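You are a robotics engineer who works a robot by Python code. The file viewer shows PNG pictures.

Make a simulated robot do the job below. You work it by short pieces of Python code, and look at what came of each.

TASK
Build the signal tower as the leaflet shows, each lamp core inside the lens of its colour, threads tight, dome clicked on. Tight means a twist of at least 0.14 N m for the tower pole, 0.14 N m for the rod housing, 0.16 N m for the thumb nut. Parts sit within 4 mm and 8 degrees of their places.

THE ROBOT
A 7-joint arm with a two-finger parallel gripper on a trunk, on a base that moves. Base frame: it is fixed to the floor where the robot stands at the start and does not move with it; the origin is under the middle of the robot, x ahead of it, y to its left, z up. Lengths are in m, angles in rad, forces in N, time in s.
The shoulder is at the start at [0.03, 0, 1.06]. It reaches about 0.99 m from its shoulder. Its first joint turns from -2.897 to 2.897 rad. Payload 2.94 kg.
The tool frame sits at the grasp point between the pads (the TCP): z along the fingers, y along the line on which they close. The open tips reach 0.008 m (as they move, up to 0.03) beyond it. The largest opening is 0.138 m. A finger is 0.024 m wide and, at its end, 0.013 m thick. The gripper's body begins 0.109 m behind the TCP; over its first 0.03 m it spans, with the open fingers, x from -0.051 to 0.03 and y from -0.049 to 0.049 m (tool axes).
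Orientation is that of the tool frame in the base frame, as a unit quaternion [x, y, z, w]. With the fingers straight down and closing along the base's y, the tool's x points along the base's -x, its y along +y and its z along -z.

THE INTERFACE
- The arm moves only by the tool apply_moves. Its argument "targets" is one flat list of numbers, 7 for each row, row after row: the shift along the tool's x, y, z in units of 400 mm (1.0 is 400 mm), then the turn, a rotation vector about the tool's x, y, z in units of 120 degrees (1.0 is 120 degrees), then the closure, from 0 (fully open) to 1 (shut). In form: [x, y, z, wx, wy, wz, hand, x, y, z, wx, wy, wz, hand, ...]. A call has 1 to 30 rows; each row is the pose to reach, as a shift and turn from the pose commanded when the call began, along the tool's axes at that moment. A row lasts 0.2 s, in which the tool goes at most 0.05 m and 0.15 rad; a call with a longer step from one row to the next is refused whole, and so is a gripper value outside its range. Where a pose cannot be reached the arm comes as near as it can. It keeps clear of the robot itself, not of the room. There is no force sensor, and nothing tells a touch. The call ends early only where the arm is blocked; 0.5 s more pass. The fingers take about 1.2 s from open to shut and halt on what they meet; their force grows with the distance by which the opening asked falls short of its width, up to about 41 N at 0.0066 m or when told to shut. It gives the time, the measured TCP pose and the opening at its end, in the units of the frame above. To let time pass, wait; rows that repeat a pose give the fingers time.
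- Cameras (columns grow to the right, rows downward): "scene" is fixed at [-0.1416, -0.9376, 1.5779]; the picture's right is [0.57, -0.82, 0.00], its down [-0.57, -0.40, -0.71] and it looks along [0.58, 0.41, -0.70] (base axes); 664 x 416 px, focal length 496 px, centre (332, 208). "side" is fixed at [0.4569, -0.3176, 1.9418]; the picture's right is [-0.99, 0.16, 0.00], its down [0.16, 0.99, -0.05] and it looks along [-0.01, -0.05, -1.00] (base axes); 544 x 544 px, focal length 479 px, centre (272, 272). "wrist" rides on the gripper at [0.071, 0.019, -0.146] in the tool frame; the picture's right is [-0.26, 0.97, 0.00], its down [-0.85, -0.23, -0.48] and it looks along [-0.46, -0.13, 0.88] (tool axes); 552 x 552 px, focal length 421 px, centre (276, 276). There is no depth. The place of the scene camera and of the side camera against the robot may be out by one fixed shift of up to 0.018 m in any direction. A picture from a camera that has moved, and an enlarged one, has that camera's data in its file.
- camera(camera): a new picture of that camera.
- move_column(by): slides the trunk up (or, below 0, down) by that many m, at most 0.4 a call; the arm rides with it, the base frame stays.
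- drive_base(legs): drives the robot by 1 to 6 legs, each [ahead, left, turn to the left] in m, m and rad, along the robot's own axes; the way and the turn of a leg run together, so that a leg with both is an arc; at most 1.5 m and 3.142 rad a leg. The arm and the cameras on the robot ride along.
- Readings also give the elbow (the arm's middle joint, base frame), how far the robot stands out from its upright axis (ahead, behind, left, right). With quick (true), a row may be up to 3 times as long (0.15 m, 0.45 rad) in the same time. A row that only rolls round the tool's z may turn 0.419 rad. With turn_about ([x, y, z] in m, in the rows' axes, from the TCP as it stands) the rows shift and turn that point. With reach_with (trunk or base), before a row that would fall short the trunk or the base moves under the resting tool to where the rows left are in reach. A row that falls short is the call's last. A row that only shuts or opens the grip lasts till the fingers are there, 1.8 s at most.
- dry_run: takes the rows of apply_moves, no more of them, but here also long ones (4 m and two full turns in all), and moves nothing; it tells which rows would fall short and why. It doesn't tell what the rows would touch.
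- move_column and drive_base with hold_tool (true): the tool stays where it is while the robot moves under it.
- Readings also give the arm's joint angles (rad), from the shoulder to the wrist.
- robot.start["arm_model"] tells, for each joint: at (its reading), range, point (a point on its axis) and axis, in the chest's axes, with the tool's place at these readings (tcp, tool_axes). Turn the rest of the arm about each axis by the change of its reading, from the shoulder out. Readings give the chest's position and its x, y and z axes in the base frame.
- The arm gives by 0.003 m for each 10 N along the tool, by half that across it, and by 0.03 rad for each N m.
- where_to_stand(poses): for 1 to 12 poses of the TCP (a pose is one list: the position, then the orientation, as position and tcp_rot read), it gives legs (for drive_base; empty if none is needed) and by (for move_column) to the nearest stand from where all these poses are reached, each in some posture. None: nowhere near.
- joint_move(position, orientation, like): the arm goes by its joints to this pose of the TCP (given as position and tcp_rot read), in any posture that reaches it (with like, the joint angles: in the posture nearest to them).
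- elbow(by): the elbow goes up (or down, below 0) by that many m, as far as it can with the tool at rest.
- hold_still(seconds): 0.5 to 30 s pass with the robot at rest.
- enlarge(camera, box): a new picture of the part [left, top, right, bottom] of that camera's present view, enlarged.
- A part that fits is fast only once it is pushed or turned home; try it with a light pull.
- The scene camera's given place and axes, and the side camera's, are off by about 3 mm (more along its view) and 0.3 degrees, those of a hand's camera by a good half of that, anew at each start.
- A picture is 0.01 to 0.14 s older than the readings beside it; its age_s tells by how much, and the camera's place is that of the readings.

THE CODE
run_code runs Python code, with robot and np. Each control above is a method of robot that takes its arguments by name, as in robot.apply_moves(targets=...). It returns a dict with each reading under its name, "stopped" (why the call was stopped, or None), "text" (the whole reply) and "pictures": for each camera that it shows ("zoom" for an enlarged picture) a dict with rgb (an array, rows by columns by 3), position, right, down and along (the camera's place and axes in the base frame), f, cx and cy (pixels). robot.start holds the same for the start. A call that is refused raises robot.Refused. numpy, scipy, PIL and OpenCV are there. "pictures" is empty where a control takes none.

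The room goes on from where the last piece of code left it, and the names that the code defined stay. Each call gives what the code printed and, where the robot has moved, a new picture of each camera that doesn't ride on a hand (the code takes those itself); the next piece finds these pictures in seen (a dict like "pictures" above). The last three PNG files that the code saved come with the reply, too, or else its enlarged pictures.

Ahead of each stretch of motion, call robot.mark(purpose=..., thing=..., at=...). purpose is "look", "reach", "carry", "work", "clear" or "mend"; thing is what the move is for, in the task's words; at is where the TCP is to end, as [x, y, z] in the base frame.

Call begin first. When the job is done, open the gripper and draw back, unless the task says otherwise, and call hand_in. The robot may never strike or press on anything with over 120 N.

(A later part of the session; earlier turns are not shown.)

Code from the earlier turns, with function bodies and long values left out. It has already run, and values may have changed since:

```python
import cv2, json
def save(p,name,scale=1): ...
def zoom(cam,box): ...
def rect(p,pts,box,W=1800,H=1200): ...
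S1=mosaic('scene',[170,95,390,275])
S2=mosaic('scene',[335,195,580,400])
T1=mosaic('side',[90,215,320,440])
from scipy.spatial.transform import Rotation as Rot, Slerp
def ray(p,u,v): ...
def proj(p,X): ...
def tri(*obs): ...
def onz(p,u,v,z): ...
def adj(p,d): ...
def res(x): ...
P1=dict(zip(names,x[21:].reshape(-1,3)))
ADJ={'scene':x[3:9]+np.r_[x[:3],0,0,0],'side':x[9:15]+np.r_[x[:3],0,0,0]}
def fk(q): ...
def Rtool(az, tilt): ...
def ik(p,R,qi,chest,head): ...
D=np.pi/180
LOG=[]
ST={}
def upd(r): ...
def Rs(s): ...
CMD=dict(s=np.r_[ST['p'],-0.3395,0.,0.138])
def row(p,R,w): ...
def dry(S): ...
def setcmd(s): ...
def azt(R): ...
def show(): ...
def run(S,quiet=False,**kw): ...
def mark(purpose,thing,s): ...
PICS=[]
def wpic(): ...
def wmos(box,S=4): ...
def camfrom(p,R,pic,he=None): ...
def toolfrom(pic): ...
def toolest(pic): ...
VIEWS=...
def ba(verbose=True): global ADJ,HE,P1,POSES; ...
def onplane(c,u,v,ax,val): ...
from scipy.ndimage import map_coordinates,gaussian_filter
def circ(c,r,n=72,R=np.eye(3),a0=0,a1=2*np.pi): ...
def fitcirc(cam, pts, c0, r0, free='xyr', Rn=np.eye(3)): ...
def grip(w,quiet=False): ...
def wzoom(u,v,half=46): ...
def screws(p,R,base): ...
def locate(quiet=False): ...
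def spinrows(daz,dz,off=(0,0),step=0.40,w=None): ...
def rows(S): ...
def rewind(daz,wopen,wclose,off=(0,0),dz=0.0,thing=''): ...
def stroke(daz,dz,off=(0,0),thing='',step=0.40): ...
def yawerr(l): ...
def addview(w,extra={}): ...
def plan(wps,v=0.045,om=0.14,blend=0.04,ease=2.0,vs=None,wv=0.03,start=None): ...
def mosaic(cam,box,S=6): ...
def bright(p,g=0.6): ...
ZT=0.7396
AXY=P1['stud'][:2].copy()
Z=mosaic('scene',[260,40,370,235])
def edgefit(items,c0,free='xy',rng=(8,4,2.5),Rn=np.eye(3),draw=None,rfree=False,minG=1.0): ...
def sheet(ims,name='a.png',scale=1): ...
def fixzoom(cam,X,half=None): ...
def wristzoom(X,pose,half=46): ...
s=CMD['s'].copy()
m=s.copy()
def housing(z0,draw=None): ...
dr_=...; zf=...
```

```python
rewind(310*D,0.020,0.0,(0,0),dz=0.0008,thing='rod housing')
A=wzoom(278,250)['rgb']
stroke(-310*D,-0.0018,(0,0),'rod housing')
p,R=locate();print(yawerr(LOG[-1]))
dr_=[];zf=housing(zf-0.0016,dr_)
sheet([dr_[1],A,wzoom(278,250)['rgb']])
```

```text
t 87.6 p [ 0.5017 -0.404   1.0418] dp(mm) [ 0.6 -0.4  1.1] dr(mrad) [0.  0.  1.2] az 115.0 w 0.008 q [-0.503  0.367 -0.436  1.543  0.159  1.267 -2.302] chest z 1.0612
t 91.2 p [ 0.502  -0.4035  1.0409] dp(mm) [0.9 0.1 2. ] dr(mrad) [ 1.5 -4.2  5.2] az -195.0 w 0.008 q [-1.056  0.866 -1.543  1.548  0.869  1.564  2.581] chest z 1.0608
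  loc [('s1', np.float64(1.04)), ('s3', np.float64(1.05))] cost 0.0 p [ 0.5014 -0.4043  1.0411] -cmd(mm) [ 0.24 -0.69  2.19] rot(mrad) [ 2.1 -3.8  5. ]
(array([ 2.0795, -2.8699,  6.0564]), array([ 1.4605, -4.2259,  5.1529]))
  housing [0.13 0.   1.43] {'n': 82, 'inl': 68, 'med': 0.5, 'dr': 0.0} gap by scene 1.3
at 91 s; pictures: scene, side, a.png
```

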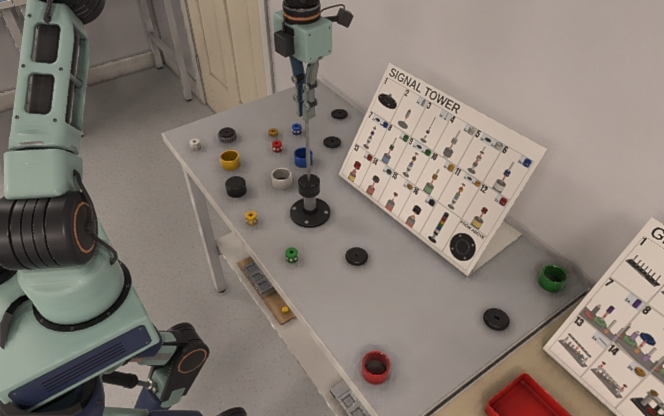

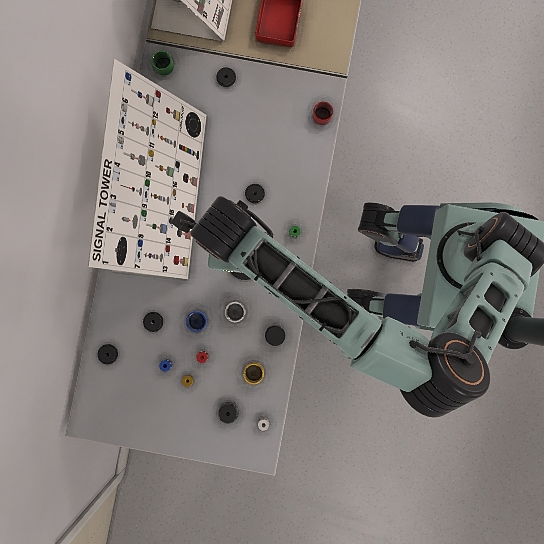

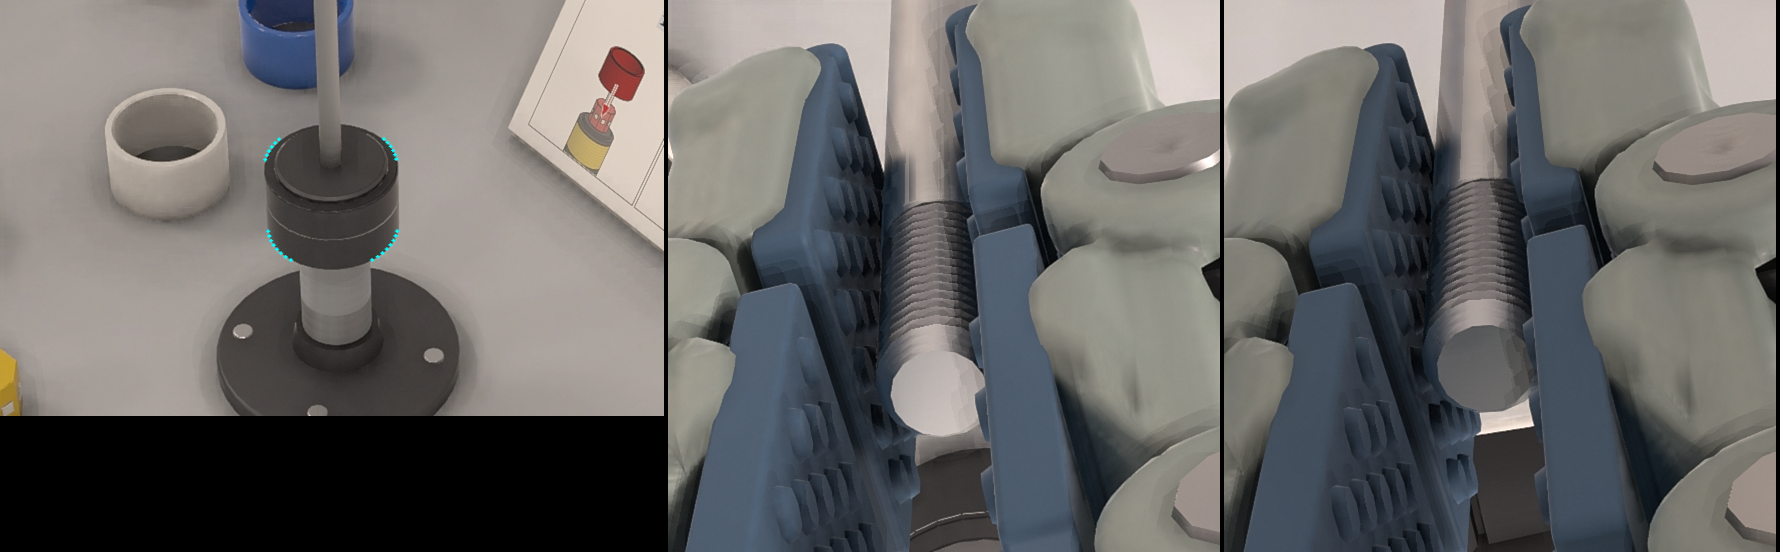

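```python
wa=PICS[-1];qa=ST['q'].copy()
mark("clear","rod housing",CMD['s']);grip(0.030)
p,R=locate();wb=PICS[-1];print(yawerr(LOG[-1]),ST['q']-qa)
def scr(w):
    out={}
    for k,z,uv,a in w['obs']:
        c=camfrom(*wa['pose'],z,HE);out[k]=onz(c,*uv,P1[k][2])
    return out
a_,b_=scr(wa),scr(wb);ks=[k for k in a_ if k in b_];va=a_[ks[0]]-a_[ks[1]];vb=b_[ks[0]]-b_[ks[1]];print(ks,'turn by picture (mrad)',1e3*(np.arctan2(vb[1],vb[0])-np.arctan2(va[1],va[0])))
r=0.02455;print('same fit on the table',edgefit([(adj(S2,ADJ['scene']),[(0.0,r,-85,-35,1),(0.0,r,35,85,1),(0.03,r,95,130,1),(0.03,r,230,265,1)])],np.r_[P1['rodbase'][:2],ZT],'z'))
zr=fixzoom('scene',np.r_[AXY,1.03]);save(zr,'a.png',2)
```

```text
t 92.0 p [ 0.5013 -0.4036  1.0394] dp(mm) [0.2 0.  0.5] dr(mrad) [ 3.4 -4.5 -5. ] az -195.0 w 0.0302 q [-1.056  0.867 -1.545  1.552  0.873  1.562  2.588] chest z 1.0607
  loc [('s1', np.float64(1.03)), ('s3', np.float64(1.04))] cost 0.1 p [ 0.501  -0.4045  1.0391] -cmd(mm) [-0.14 -0.86  0.16] rot(mrad) [ 2.5 -5.1 -5.5]
(array([ 3.4294, -5.6185, -5.3224]), array([ 3.4441, -4.4884, -5.022 ])) [ 0.     0.001 -0.002  0.004  0.004 -0.002  0.007]
['s1', 's3'] turn by picture (mrad) 11.205528007098398
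same fit on the table (array([ 0.4372, -0.7439,  0.7392]), {'n': 40, 'inl': 38, 'med': 0.25, 'dr': 0.0})
at 92 s; pictures: scene, side, a.png
```

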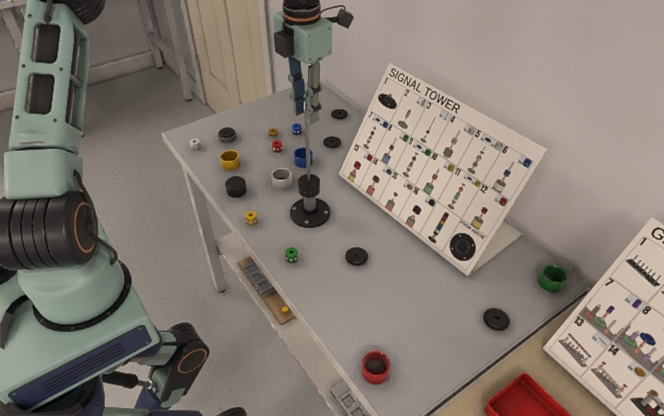

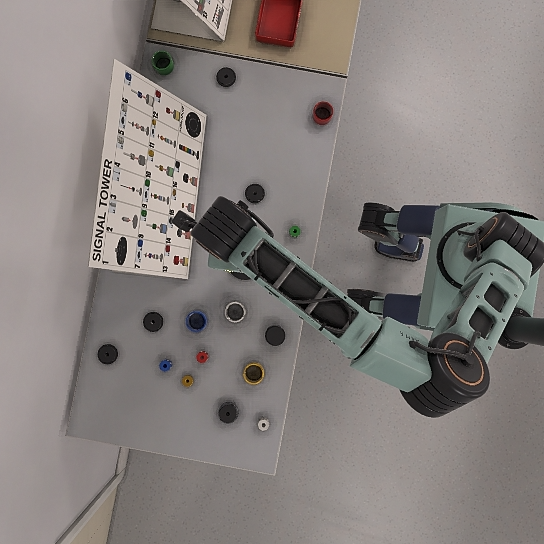

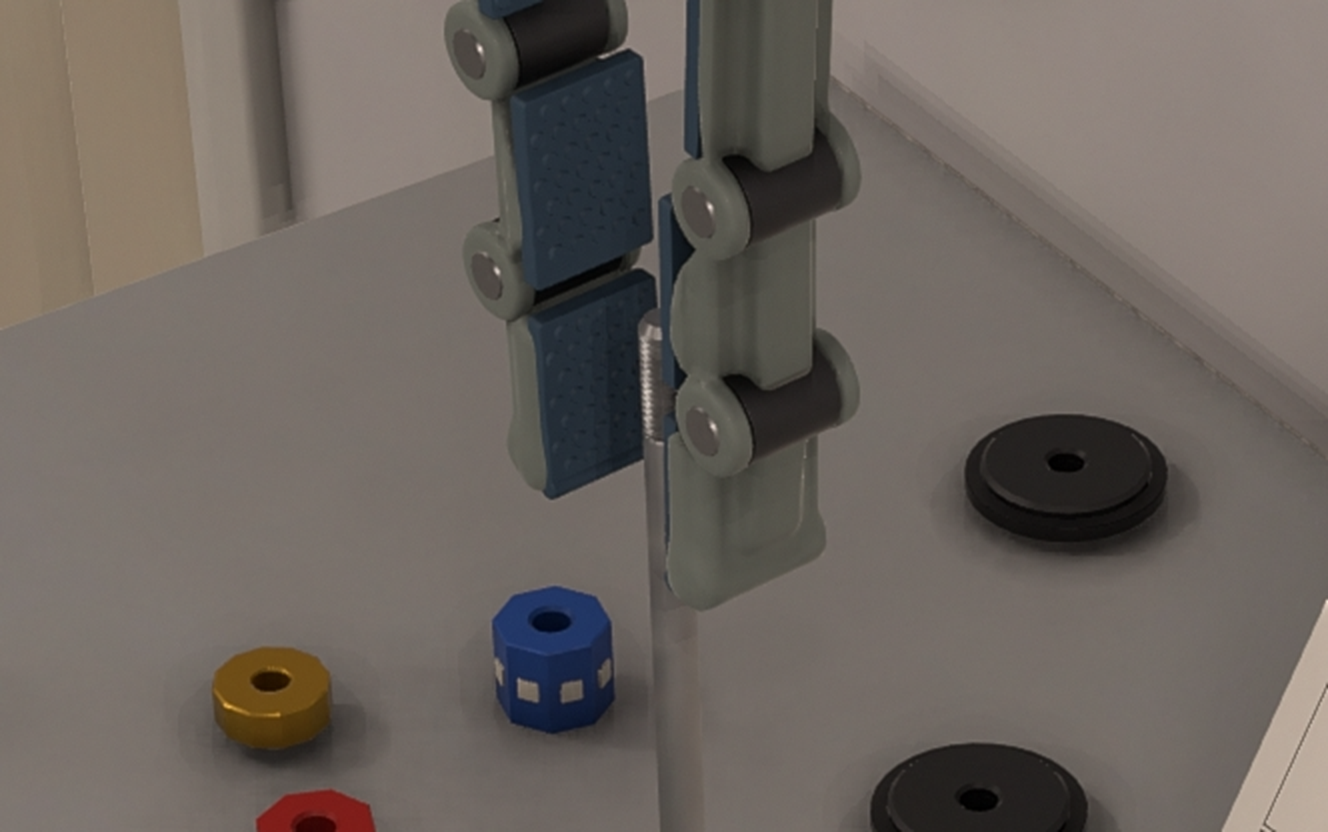

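```python
S1a=adj(S1,ADJ['scene']);S2a=adj(S2,ADJ['scene']);Za=adj(Z,ADJ['scene'])
def crop(cam,X,h=120,k=4):
    u,v=proj(cam,X);l,t=int(u-h),int(v-h);q=dict(cam);q['rgb']=cv2.resize(cam['rgb'][max(t,0):t+2*h,max(l,0):l+2*h],None,fx=k,fy=k,interpolation=cv2.INTER_CUBIC)
    q['f']=cam['f']*k;q['cx']=(cam['cx']-max(l,0))*k;q['cy']=(cam['cy']-max(t,0))*k;return q
def over(cam,circs,g=.7):
    im=bright(cam,g)['rgb'].copy()
    for c,r in circs:
        for q in proj(cam,circ(np.array(c),r,28)):cv2.circle(im,(int((q[0]-.5)*16),int((q[1]-.5)*16)),24,(0,255,255),-1,cv2.LINE_AA,4)
    return im
pp=P1['pole'][:2]
a=crop(S1a,np.r_[pp,0.772],100,4);b=crop(Za,np.r_[AXY,0.80],100,4);now=fixzoom('scene',np.r_[AXY,0.81]);c=crop(now,np.r_[AXY,0.83],100,4)
sheet([over(a,[(np.r_[pp,ZT],.0135),(np.r_[pp,ZT+.05],.013),(np.r_[pp,ZT+.062],.005)]),over(b,[(np.r_[AXY,0.7614],.0135),(np.r_[AXY,0.8114],.013)])],'a.png')
d=crop(S2a,np.r_[P1['rodbase'][:2],0.757],100,4)
sheet([over(d,[(np.r_[P1['rodbase'][:2],ZT],.0245),(np.r_[P1['rodbase'][:2],0.7727],.0196)]),over(c,[(np.r_[AXY,0.8126],.0245),(np.r_[AXY,0.8126+0.0331],.0196)])],'b.png')
```

```text
at 92 s; pictures: a.png, b.png
```

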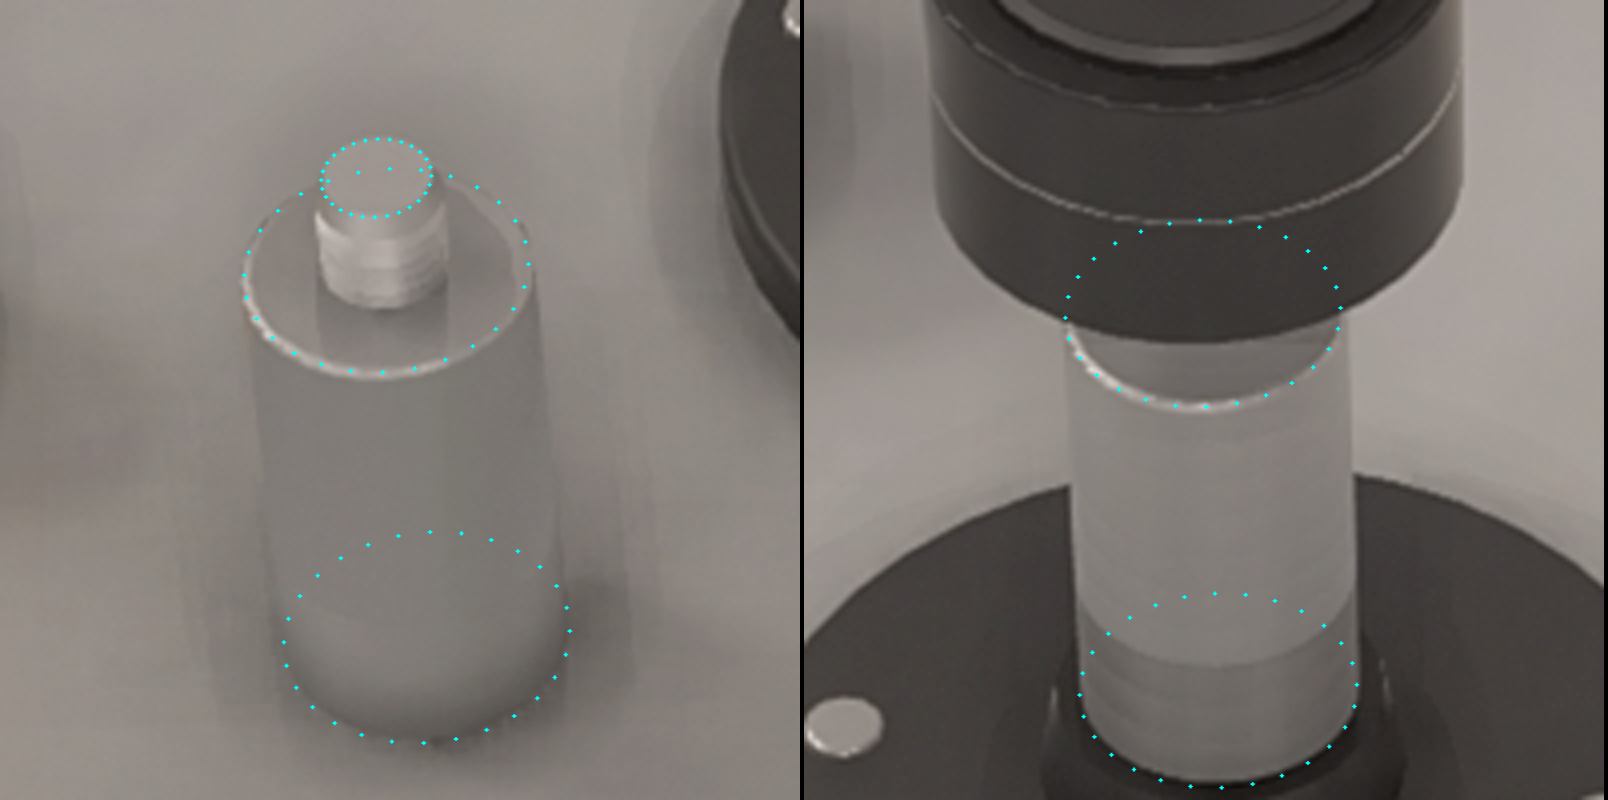

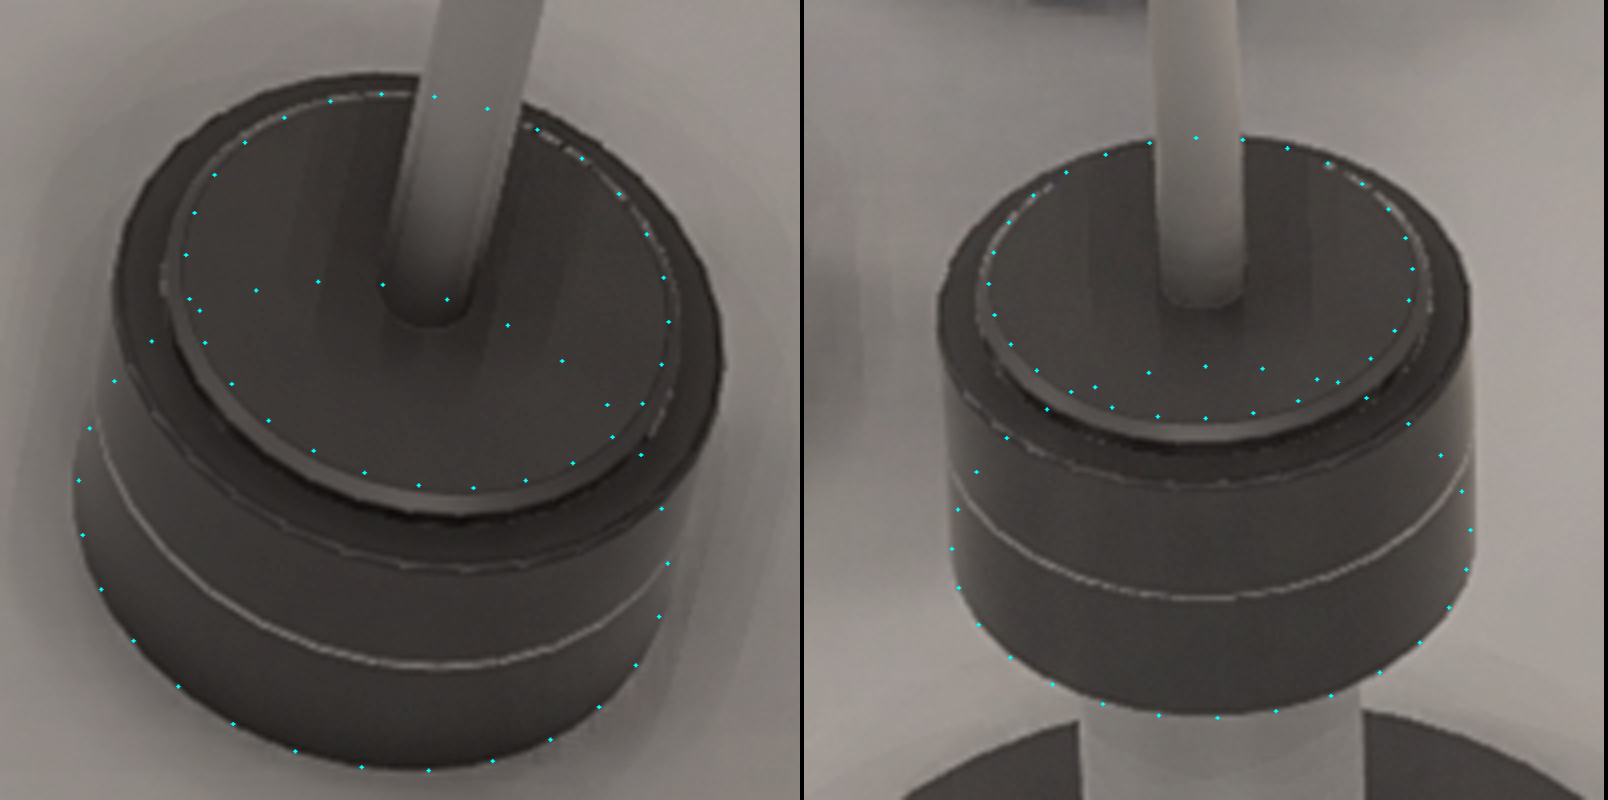

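```python
T1a=adj(T1,ADJ['side'])
def octfit(cams,c,Rc=0.0139,n=8):
    ims=[gaussian_filter(cam['rgb'].astype(np.float32),(.8,.8,0)) for cam in cams];best=[]
    for ph in np.arange(0,360/n,0.5):
        sc_=0
        for cam,im in zip(cams,ims):
            a=(ph+np.arange(n)*360/n)*D;N=np.c_[np.cos(a),np.sin(a),0*a];Tn=np.c_[-np.sin(a),np.cos(a),0*a];t=np.linspace(-.8,.8,9)*Rc*np.sin(np.pi/n)
            def smp(dr):
                Q=proj(cam,(c+N[:,None]*(Rc*np.cos(np.pi/n)+dr)+Tn[:,None]*t[None,:,None]).reshape(-1,3))
                return np.stack([map_coordinates(im[...,k],[Q[:,1]-.5,Q[:,0]-.5],order=1) for k in range(3)],-1)
            sc_+=np.linalg.norm(smp(0.0003)-smp(-0.0003),axis=1).sum()
        best.append((sc_,ph))
    return max(best)[1]
FLAT={k:octfit([T1a,S1a],P1[k]) for k in ['wcore','bcore','gcore','ycore','rcore']};print(FLAT)
SH=np.array([0.0138,-0.3225])
for k in ['wcore','wlens','dB','bcore','blens','dC','gcore','glens','dD','ycore','ylens','dA','rcore','rlens','cap','nut','dome']:
    d=P1[k][:2]-SH;print(k,round(np.degrees(np.arctan2(d[1],d[0]))),round(np.linalg.norm(d),3))
TIP=0.029
def hand(A,az,tilt,h,zc,w):
    """state that holds a part whose foot centre is at A"""
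    e=np.array([np.cos(az),np.sin(az),0]);tip=np.array(A,float)-h*e+[0,0,zc+0.012*np.sin(tilt)]
    return np.r_[tip-TIP*Rtool(az,tilt)[:,2],az,tilt,w]
def off(s,dx=0,dy=0,dz=0,w=None,back=0):
    s=np.array(s,float);s[:3]+=[dx,dy,dz];s[:2]-=back*np.array([np.cos(s[3]),np.sin(s[3])])
    if w is not None:s[5]=w
    return s
ims=[]
for k in FLAT:
    c=crop(T1a,P1[k],50,3);im=c['rgb'].copy();a=(FLAT[k]+22.5+np.arange(8)*45)*D
    for q in proj(c,P1[k]+0.0139*np.c_[np.cos(a),np.sin(a),0*a]):cv2.circle(im,(int(q[0]),int(q[1])),2,(0,255,255),-1)
    ims.append(im)
sheet(ims)
```

```text
{'wcore': np.float64(2.5), 'bcore': np.float64(10.5), 'gcore': np.float64(32.5), 'ycore': np.float64(36.0), 'rcore': np.float64(1.5)}
wcore 32 0.6
wlens 4 0.534
dB 2 0.739
bcore 11 0.736
blens 4 0.632
dC -29 0.502
gcore -21 0.379
glens -45 0.867
dD -50 0.722
ycore 2 0.387
ylens 21 0.547
dA 6 0.866
rcore 12 0.644
rlens -60 0.481
cap 26 0.652
nut 16 0.701
dome 14 0.458
at 92 s; pictures: a.png
```

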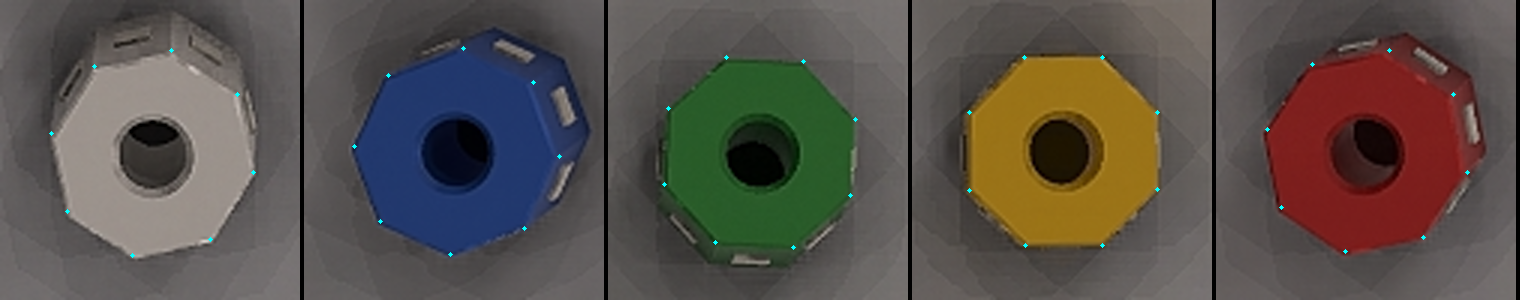

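```python
TI=35*D
def go(wps,purpose,thing,pre=None,post=None,**kw):
    start=None if pre is None else np.array(pre[-1])
    S=plan(wps,start=start,**kw)
    if pre is not None:S=np.vstack([pre,S])
    if post is not None:S=np.vstack([S,post])
    t=dry(S)
    if 'every row' not in t:print(t);raise RuntimeError('dry')
    mark(purpose,thing,S[-1]);run(S);return S
gw=hand(np.r_[P1['wcore'][:2],ZT],2.5*D,TI,-0.004,0.005,0.044)
pre=off(gw,dz=0.04,back=0.015)
a=off(CMD['s'],dz=0.065);a[3]=-185*D
b=np.r_[0.49,-0.22,1.08,-85*D,10*D,0.044]
go([a,b,pre],"reach","white lamp core",blend=[0.025,0.15])
w=wpic();save(w,'a.png',2)
```

```text
t 98.1 p [ 0.4958 -0.0028  0.817 ] dp(mm) [ 2.8 -0.5  1.8] dr(mrad) [0.1 1.5 2.5] az 2.5 w 0.0438 q [-1.653  0.785 -0.691  1.962  0.276  0.091  0.576] chest z 1.0588
at 98 s; pictures: scene, side, a.png
```

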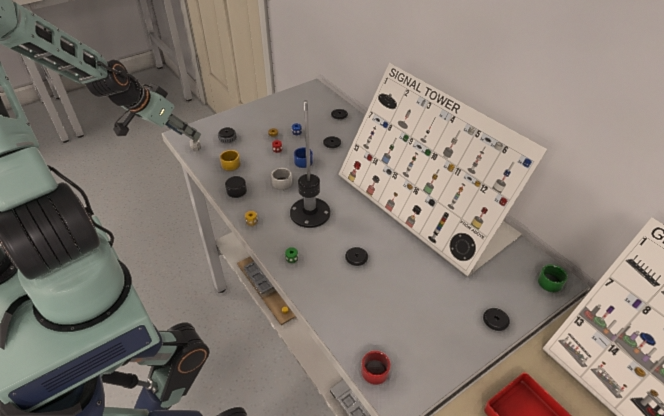

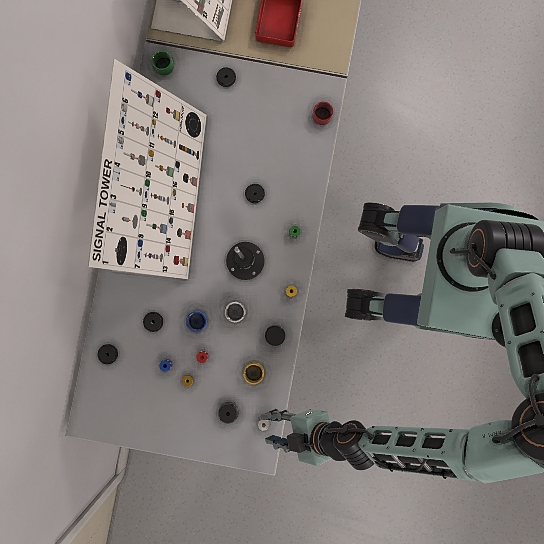

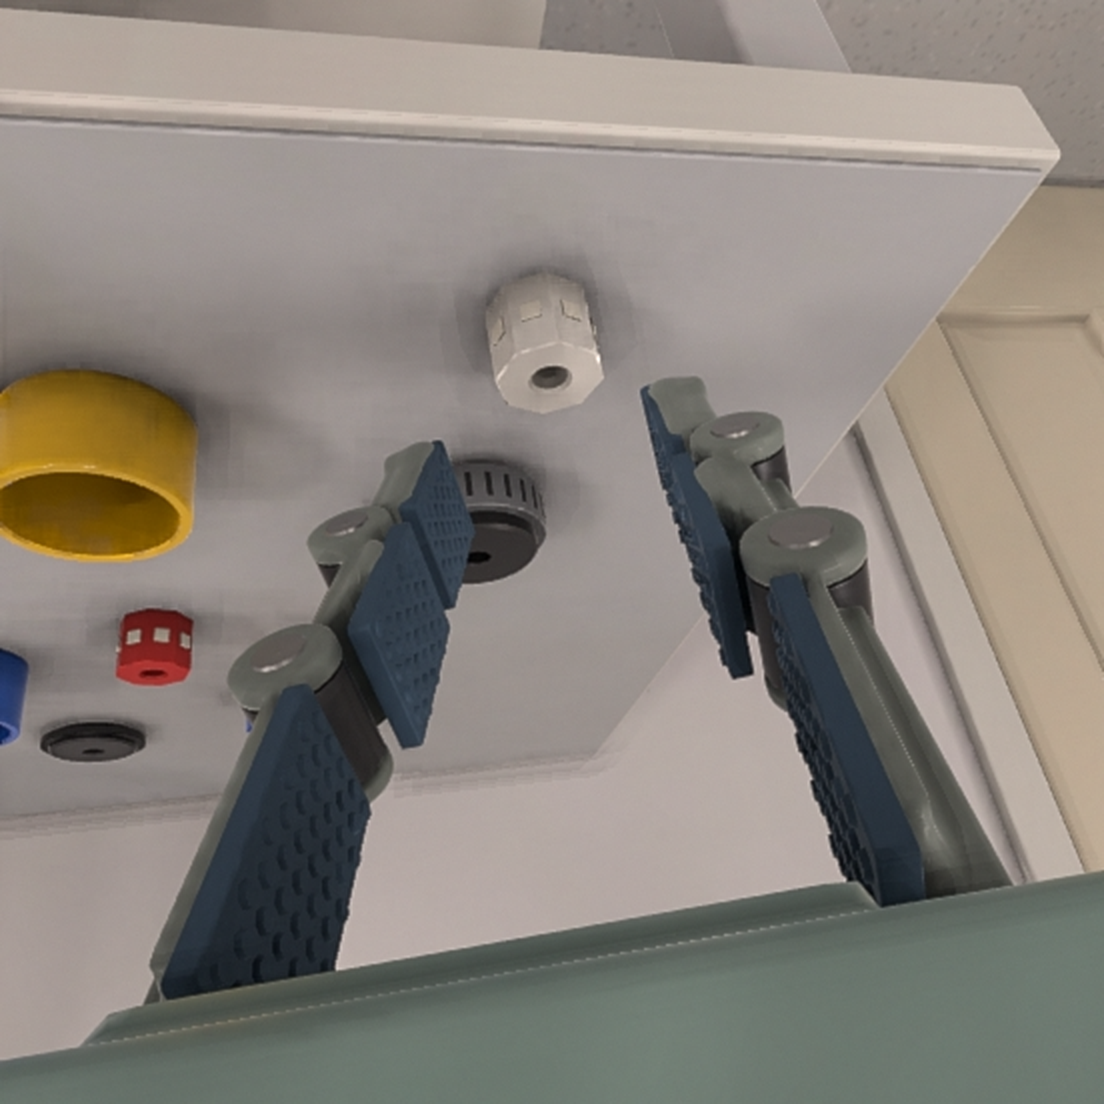

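```python
W10=wmos([0,120,360,400],4);save(bright(W10,.8),'a.png')
p,R=toolest(W10);c=camfrom(p,R,W10,HE)
for k in ['wcore','cap','rcore','dA','ylens']:print(k,proj(c,P1[k]))
zt=fixzoom('side',P1['wcore']);save(zt,'b.png',2)
```

```text
wcore [1096.3616  283.1961]
cap [950.2336 640.0977]
rcore [297.6387 870.6978]
dA [ 601.0954 1073.6574]
ylens [175.5566 561.838 ]
at 98 s; pictures: a.png, b.png
```

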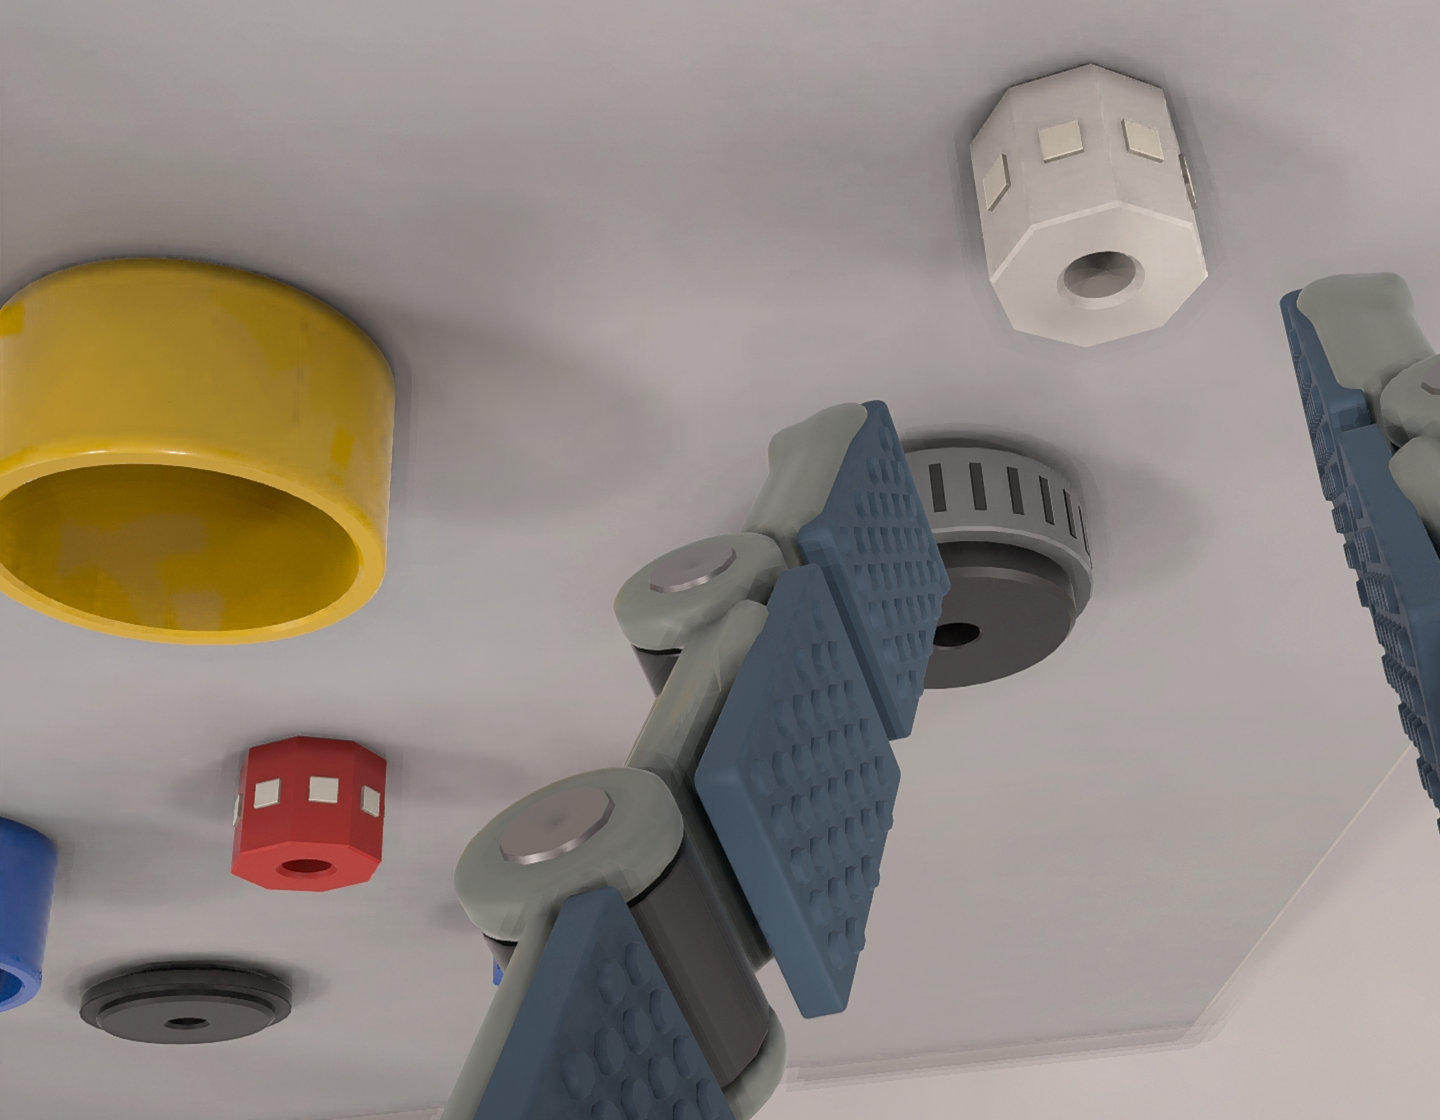

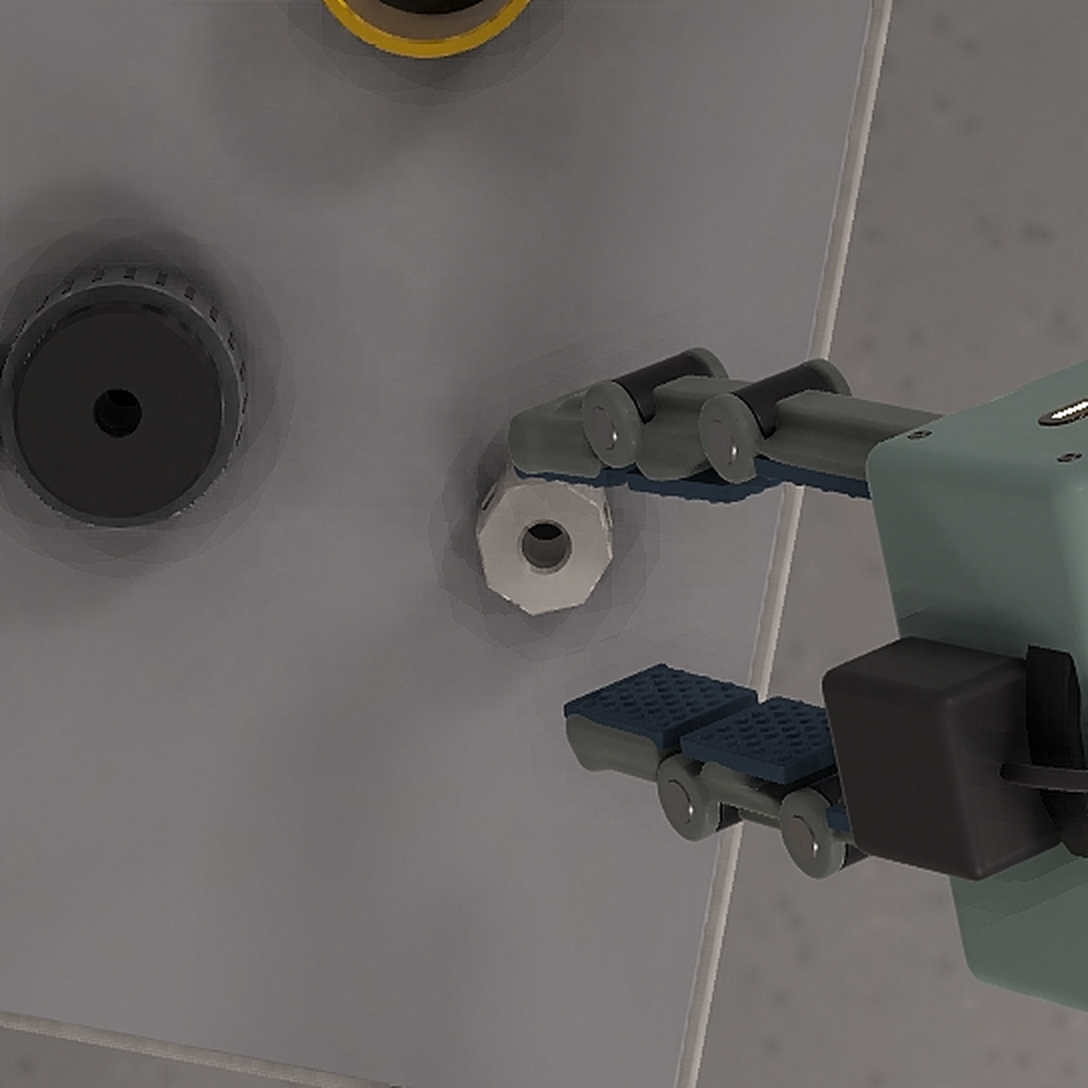

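```python
VIEWS.append((W10,{'wcore':(1099,277),'cap':(956,634),'rcore':(307,867),'dB':(186,1023)}))
import io,contextlib
def baq():
    b=io.StringIO()
    with contextlib.redirect_stdout(b):ba(True)
    L=b.getvalue().split('\n');print(L[0]);print('\n'.join(l for l in L if l.split(' ')[0] in('wcore','stud','dA','glens','wlens','dC','rodtop')))
baq();p,R=POSES[-1];print('tool-cmd',p-CMD['p'],Rot.from_matrix(R@CMD['R'].T).as_rotvec())
c=camfrom(p,R,W10,HE)
top=[(1118,203),(1194,226),(1207,276),(1164,326),(1086,346),(1014,329),(991,281),(1034,226)];bot=[(1091,64),(1161,87),(1009,86),(970,143)]
for z in P1['wcore'][2]+np.array([-.002,0,.002]):
    X=np.array([onz(c,*u,z) for u in top]);print(z,X.mean(0),np.linalg.norm(X-X.mean(0),axis=1).mean())
for t,b in zip([0,1,7,6],bot):
    X=onz(c,*top[t],P1['wcore'][2]);o,d=ray(c,*b);k=((X-o)[:2]@d[:2])/(d[:2]@d[:2]);print(o+k*d-X)
```

```text
cost 49.10074138963732 400 HE [-0.0013 -0.0003  0.0007  0.0029 -0.0016 -0.0002] [0.0003 0.0003 0.0009 0.001  0.001  0.0011] tip 0.027489990810369423 0.0012149632246455583
wcore [ 0.5204 -0.0009  0.7622] [0.0006 0.0005 0.001 ]
dA [ 0.8755 -0.2286  0.7493] [0.0007 0.0006 0.0011]
wlens [ 0.5463 -0.2822  0.7694] [0.0003 0.0003 0.001 ]
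stud [ 0.5024 -0.4042  0.7734] [0.0002 0.0002 0.001 ]
dC [ 0.4518 -0.5688  0.7493] [0.0004 0.0004 0.0011]
rodtop [ 0.4373 -0.7439  0.9744] [0.0005 0.0005 0.0011]
glens [ 0.6304 -0.9328  0.7694] [0.0008 0.0008 0.001 ]
tool-cmd [ 0.0014 -0.0011  0.0015] [-0.0008  0.0016 -0.0001]
0.7602135712677466 [ 0.5232 -0.0009  0.7602] 0.013987425801520273
0.7622135712677466 [ 0.5207 -0.0007  0.7622] 0.013781657480452084
0.7642135712677466 [ 0.5182 -0.0006  0.7642] 0.013575889159383922
[ 0.      0.0001 -0.0226]
[ 0.     -0.0003 -0.0231]
[-0.     -0.0002 -0.0228]
[-0.     -0.0001 -0.0228]
at 98 s; pictures: none, as the robot has not moved
```

```python
ZT=0.7394;ROD=1.0474;AXY=P1['stud'][:2].copy()
bias=p-CMD['p']
G=dict(tilt=TI,h=-0.004,zc=0.005)
g=hand(np.r_[0.5205,-0.0008,ZT],2.5*D,w=0.040,**G);g[:3]-=bias
go([g],"reach","white lamp core",v=0.02,post=[off(g,w=0.0225)])
wg=wpic();A=wzoom(278,240,70)
AZT=-10*D
hv=hand(np.r_[AXY,ROD+0.008],AZT,w=0.0225,**G);hv[:3]-=[0.001,-0.001,0.001]
a=off(CMD['s'],dz=0.08);b=off(hv,dy=0.07,dz=0.03,back=0.01)
go([a,b,hv],"carry","white lamp core",vs=[0.04,0.045,0.03],blend=[0.06,0.05])
w=wpic();B=wzoom(278,240,70)
sheet([A['rgb'],B['rgb'],w['rgb']],'a.png')
zs_=fixzoom('scene',np.r_[AXY,ROD+0.01]);zt=fixzoom('side',np.r_[AXY,ROD+0.02]);sheet([zs_['rgb'],zt['rgb']],'b.png',1.5)
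```

```text
t 100.6 p [ 0.5078 -0.0006  0.7752] dp(mm) [ 1.3 -0.3  1.7] dr(mrad) [-2.5  1.5 -2.5] az 2.5 w 0.0261 q [-1.573  0.883 -0.616  1.906  0.291  0.031  0.581] chest z 1.0588
t 105.3 p [ 0.4895 -0.4021  1.0935] dp(mm) [ 0.6 -1.1  3.5] dr(mrad) [ 5.8 -3.3  2.2] az -10.0 w 0.0261 q [-1.288 -0.23  -0.979  2.094 -0.44   0.597  0.391] chest z 1.0616
at 105 s; pictures: scene, side, a.png, b.png
```

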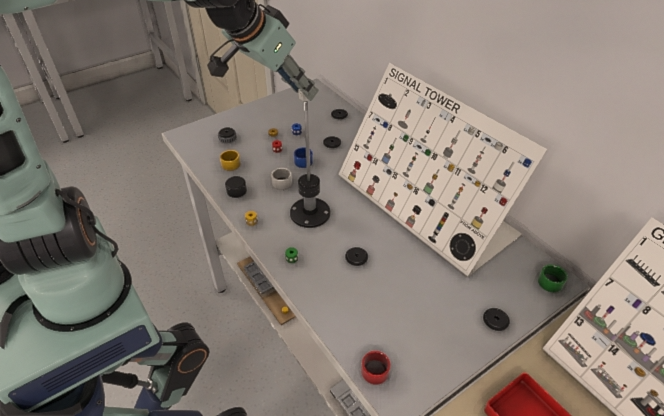

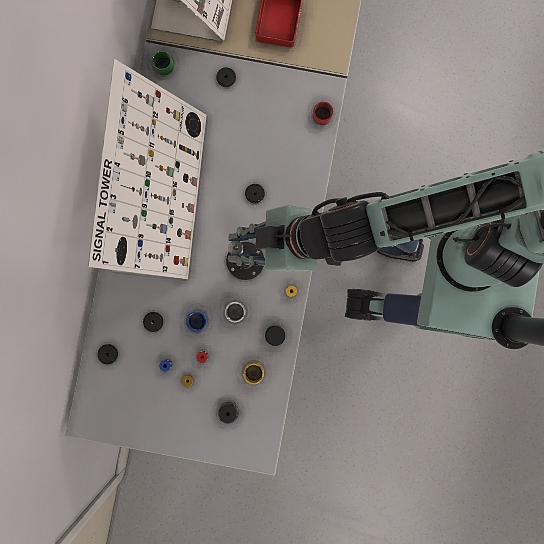

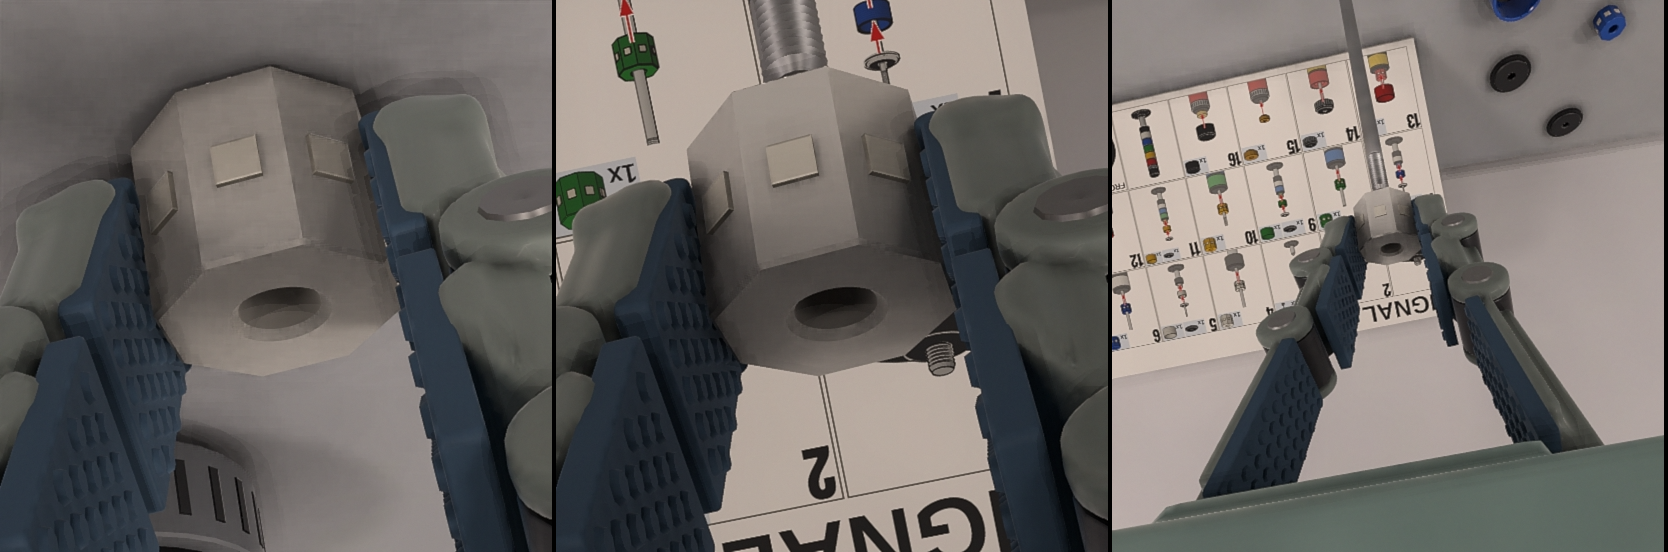

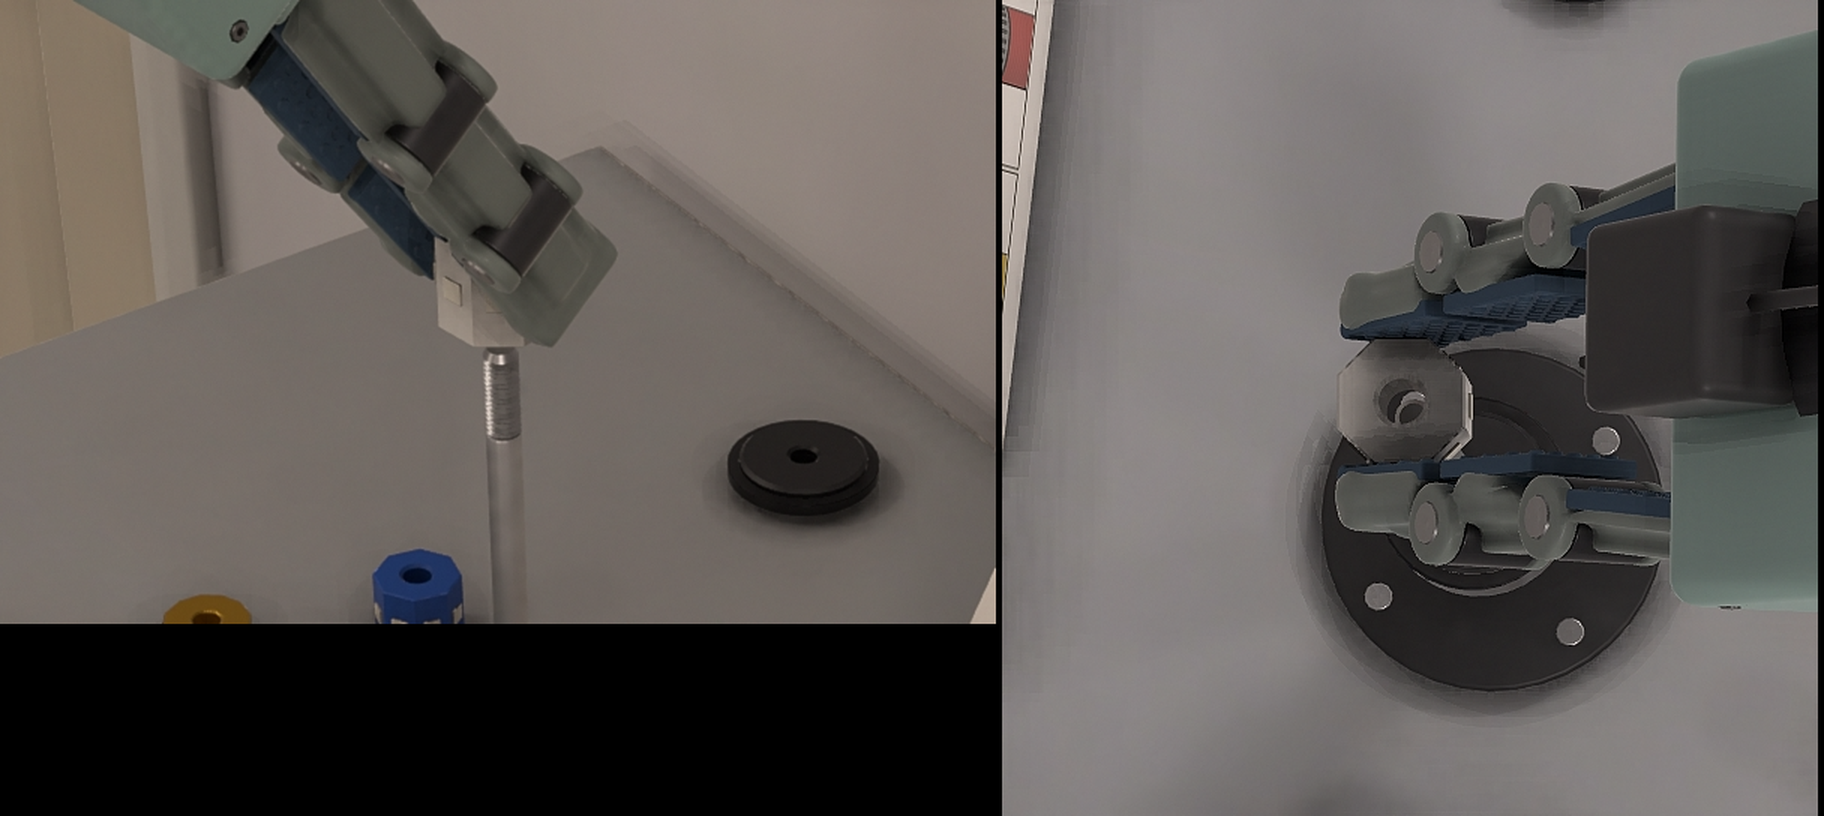

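```python
p,R=toolest(w);zfoot=ROD+0.008+ (p-hv[:3])[2]-0.001;print(p-hv[:3],zfoot)
c=crop(zt,np.r_[AXY,ROD+0.02],60,8)
sheet([over(c,[(np.r_[AXY,ROD],0.0029),(np.r_[AXY,zfoot+.0228],0.0056),(np.r_[AXY,zfoot+.0228],0.0139)])])
zw=wristzoom(np.r_[AXY,ROD+0.012],(p,R),60)
sheet([over(crop(zw,np.r_[AXY,ROD+0.012],275,2),[(np.r_[AXY,ROD-.002],0.004),(np.r_[AXY,ROD-.018],0.004),(np.r_[AXY,zfoot+.0228],0.0056),(np.r_[AXY,zfoot],0.0139)]),over(crop(zs_,np.r_[AXY,ROD],100,5),[(np.r_[AXY,ROD-.002],0.004),(np.r_[AXY,ROD-.018],0.004),(np.r_[AXY,zfoot],0.0139)])],'b.png')
```

```text
[ 0.0003 -0.0015  0.0029] 1.0572633620971117
at 105 s; pictures: a.png
```

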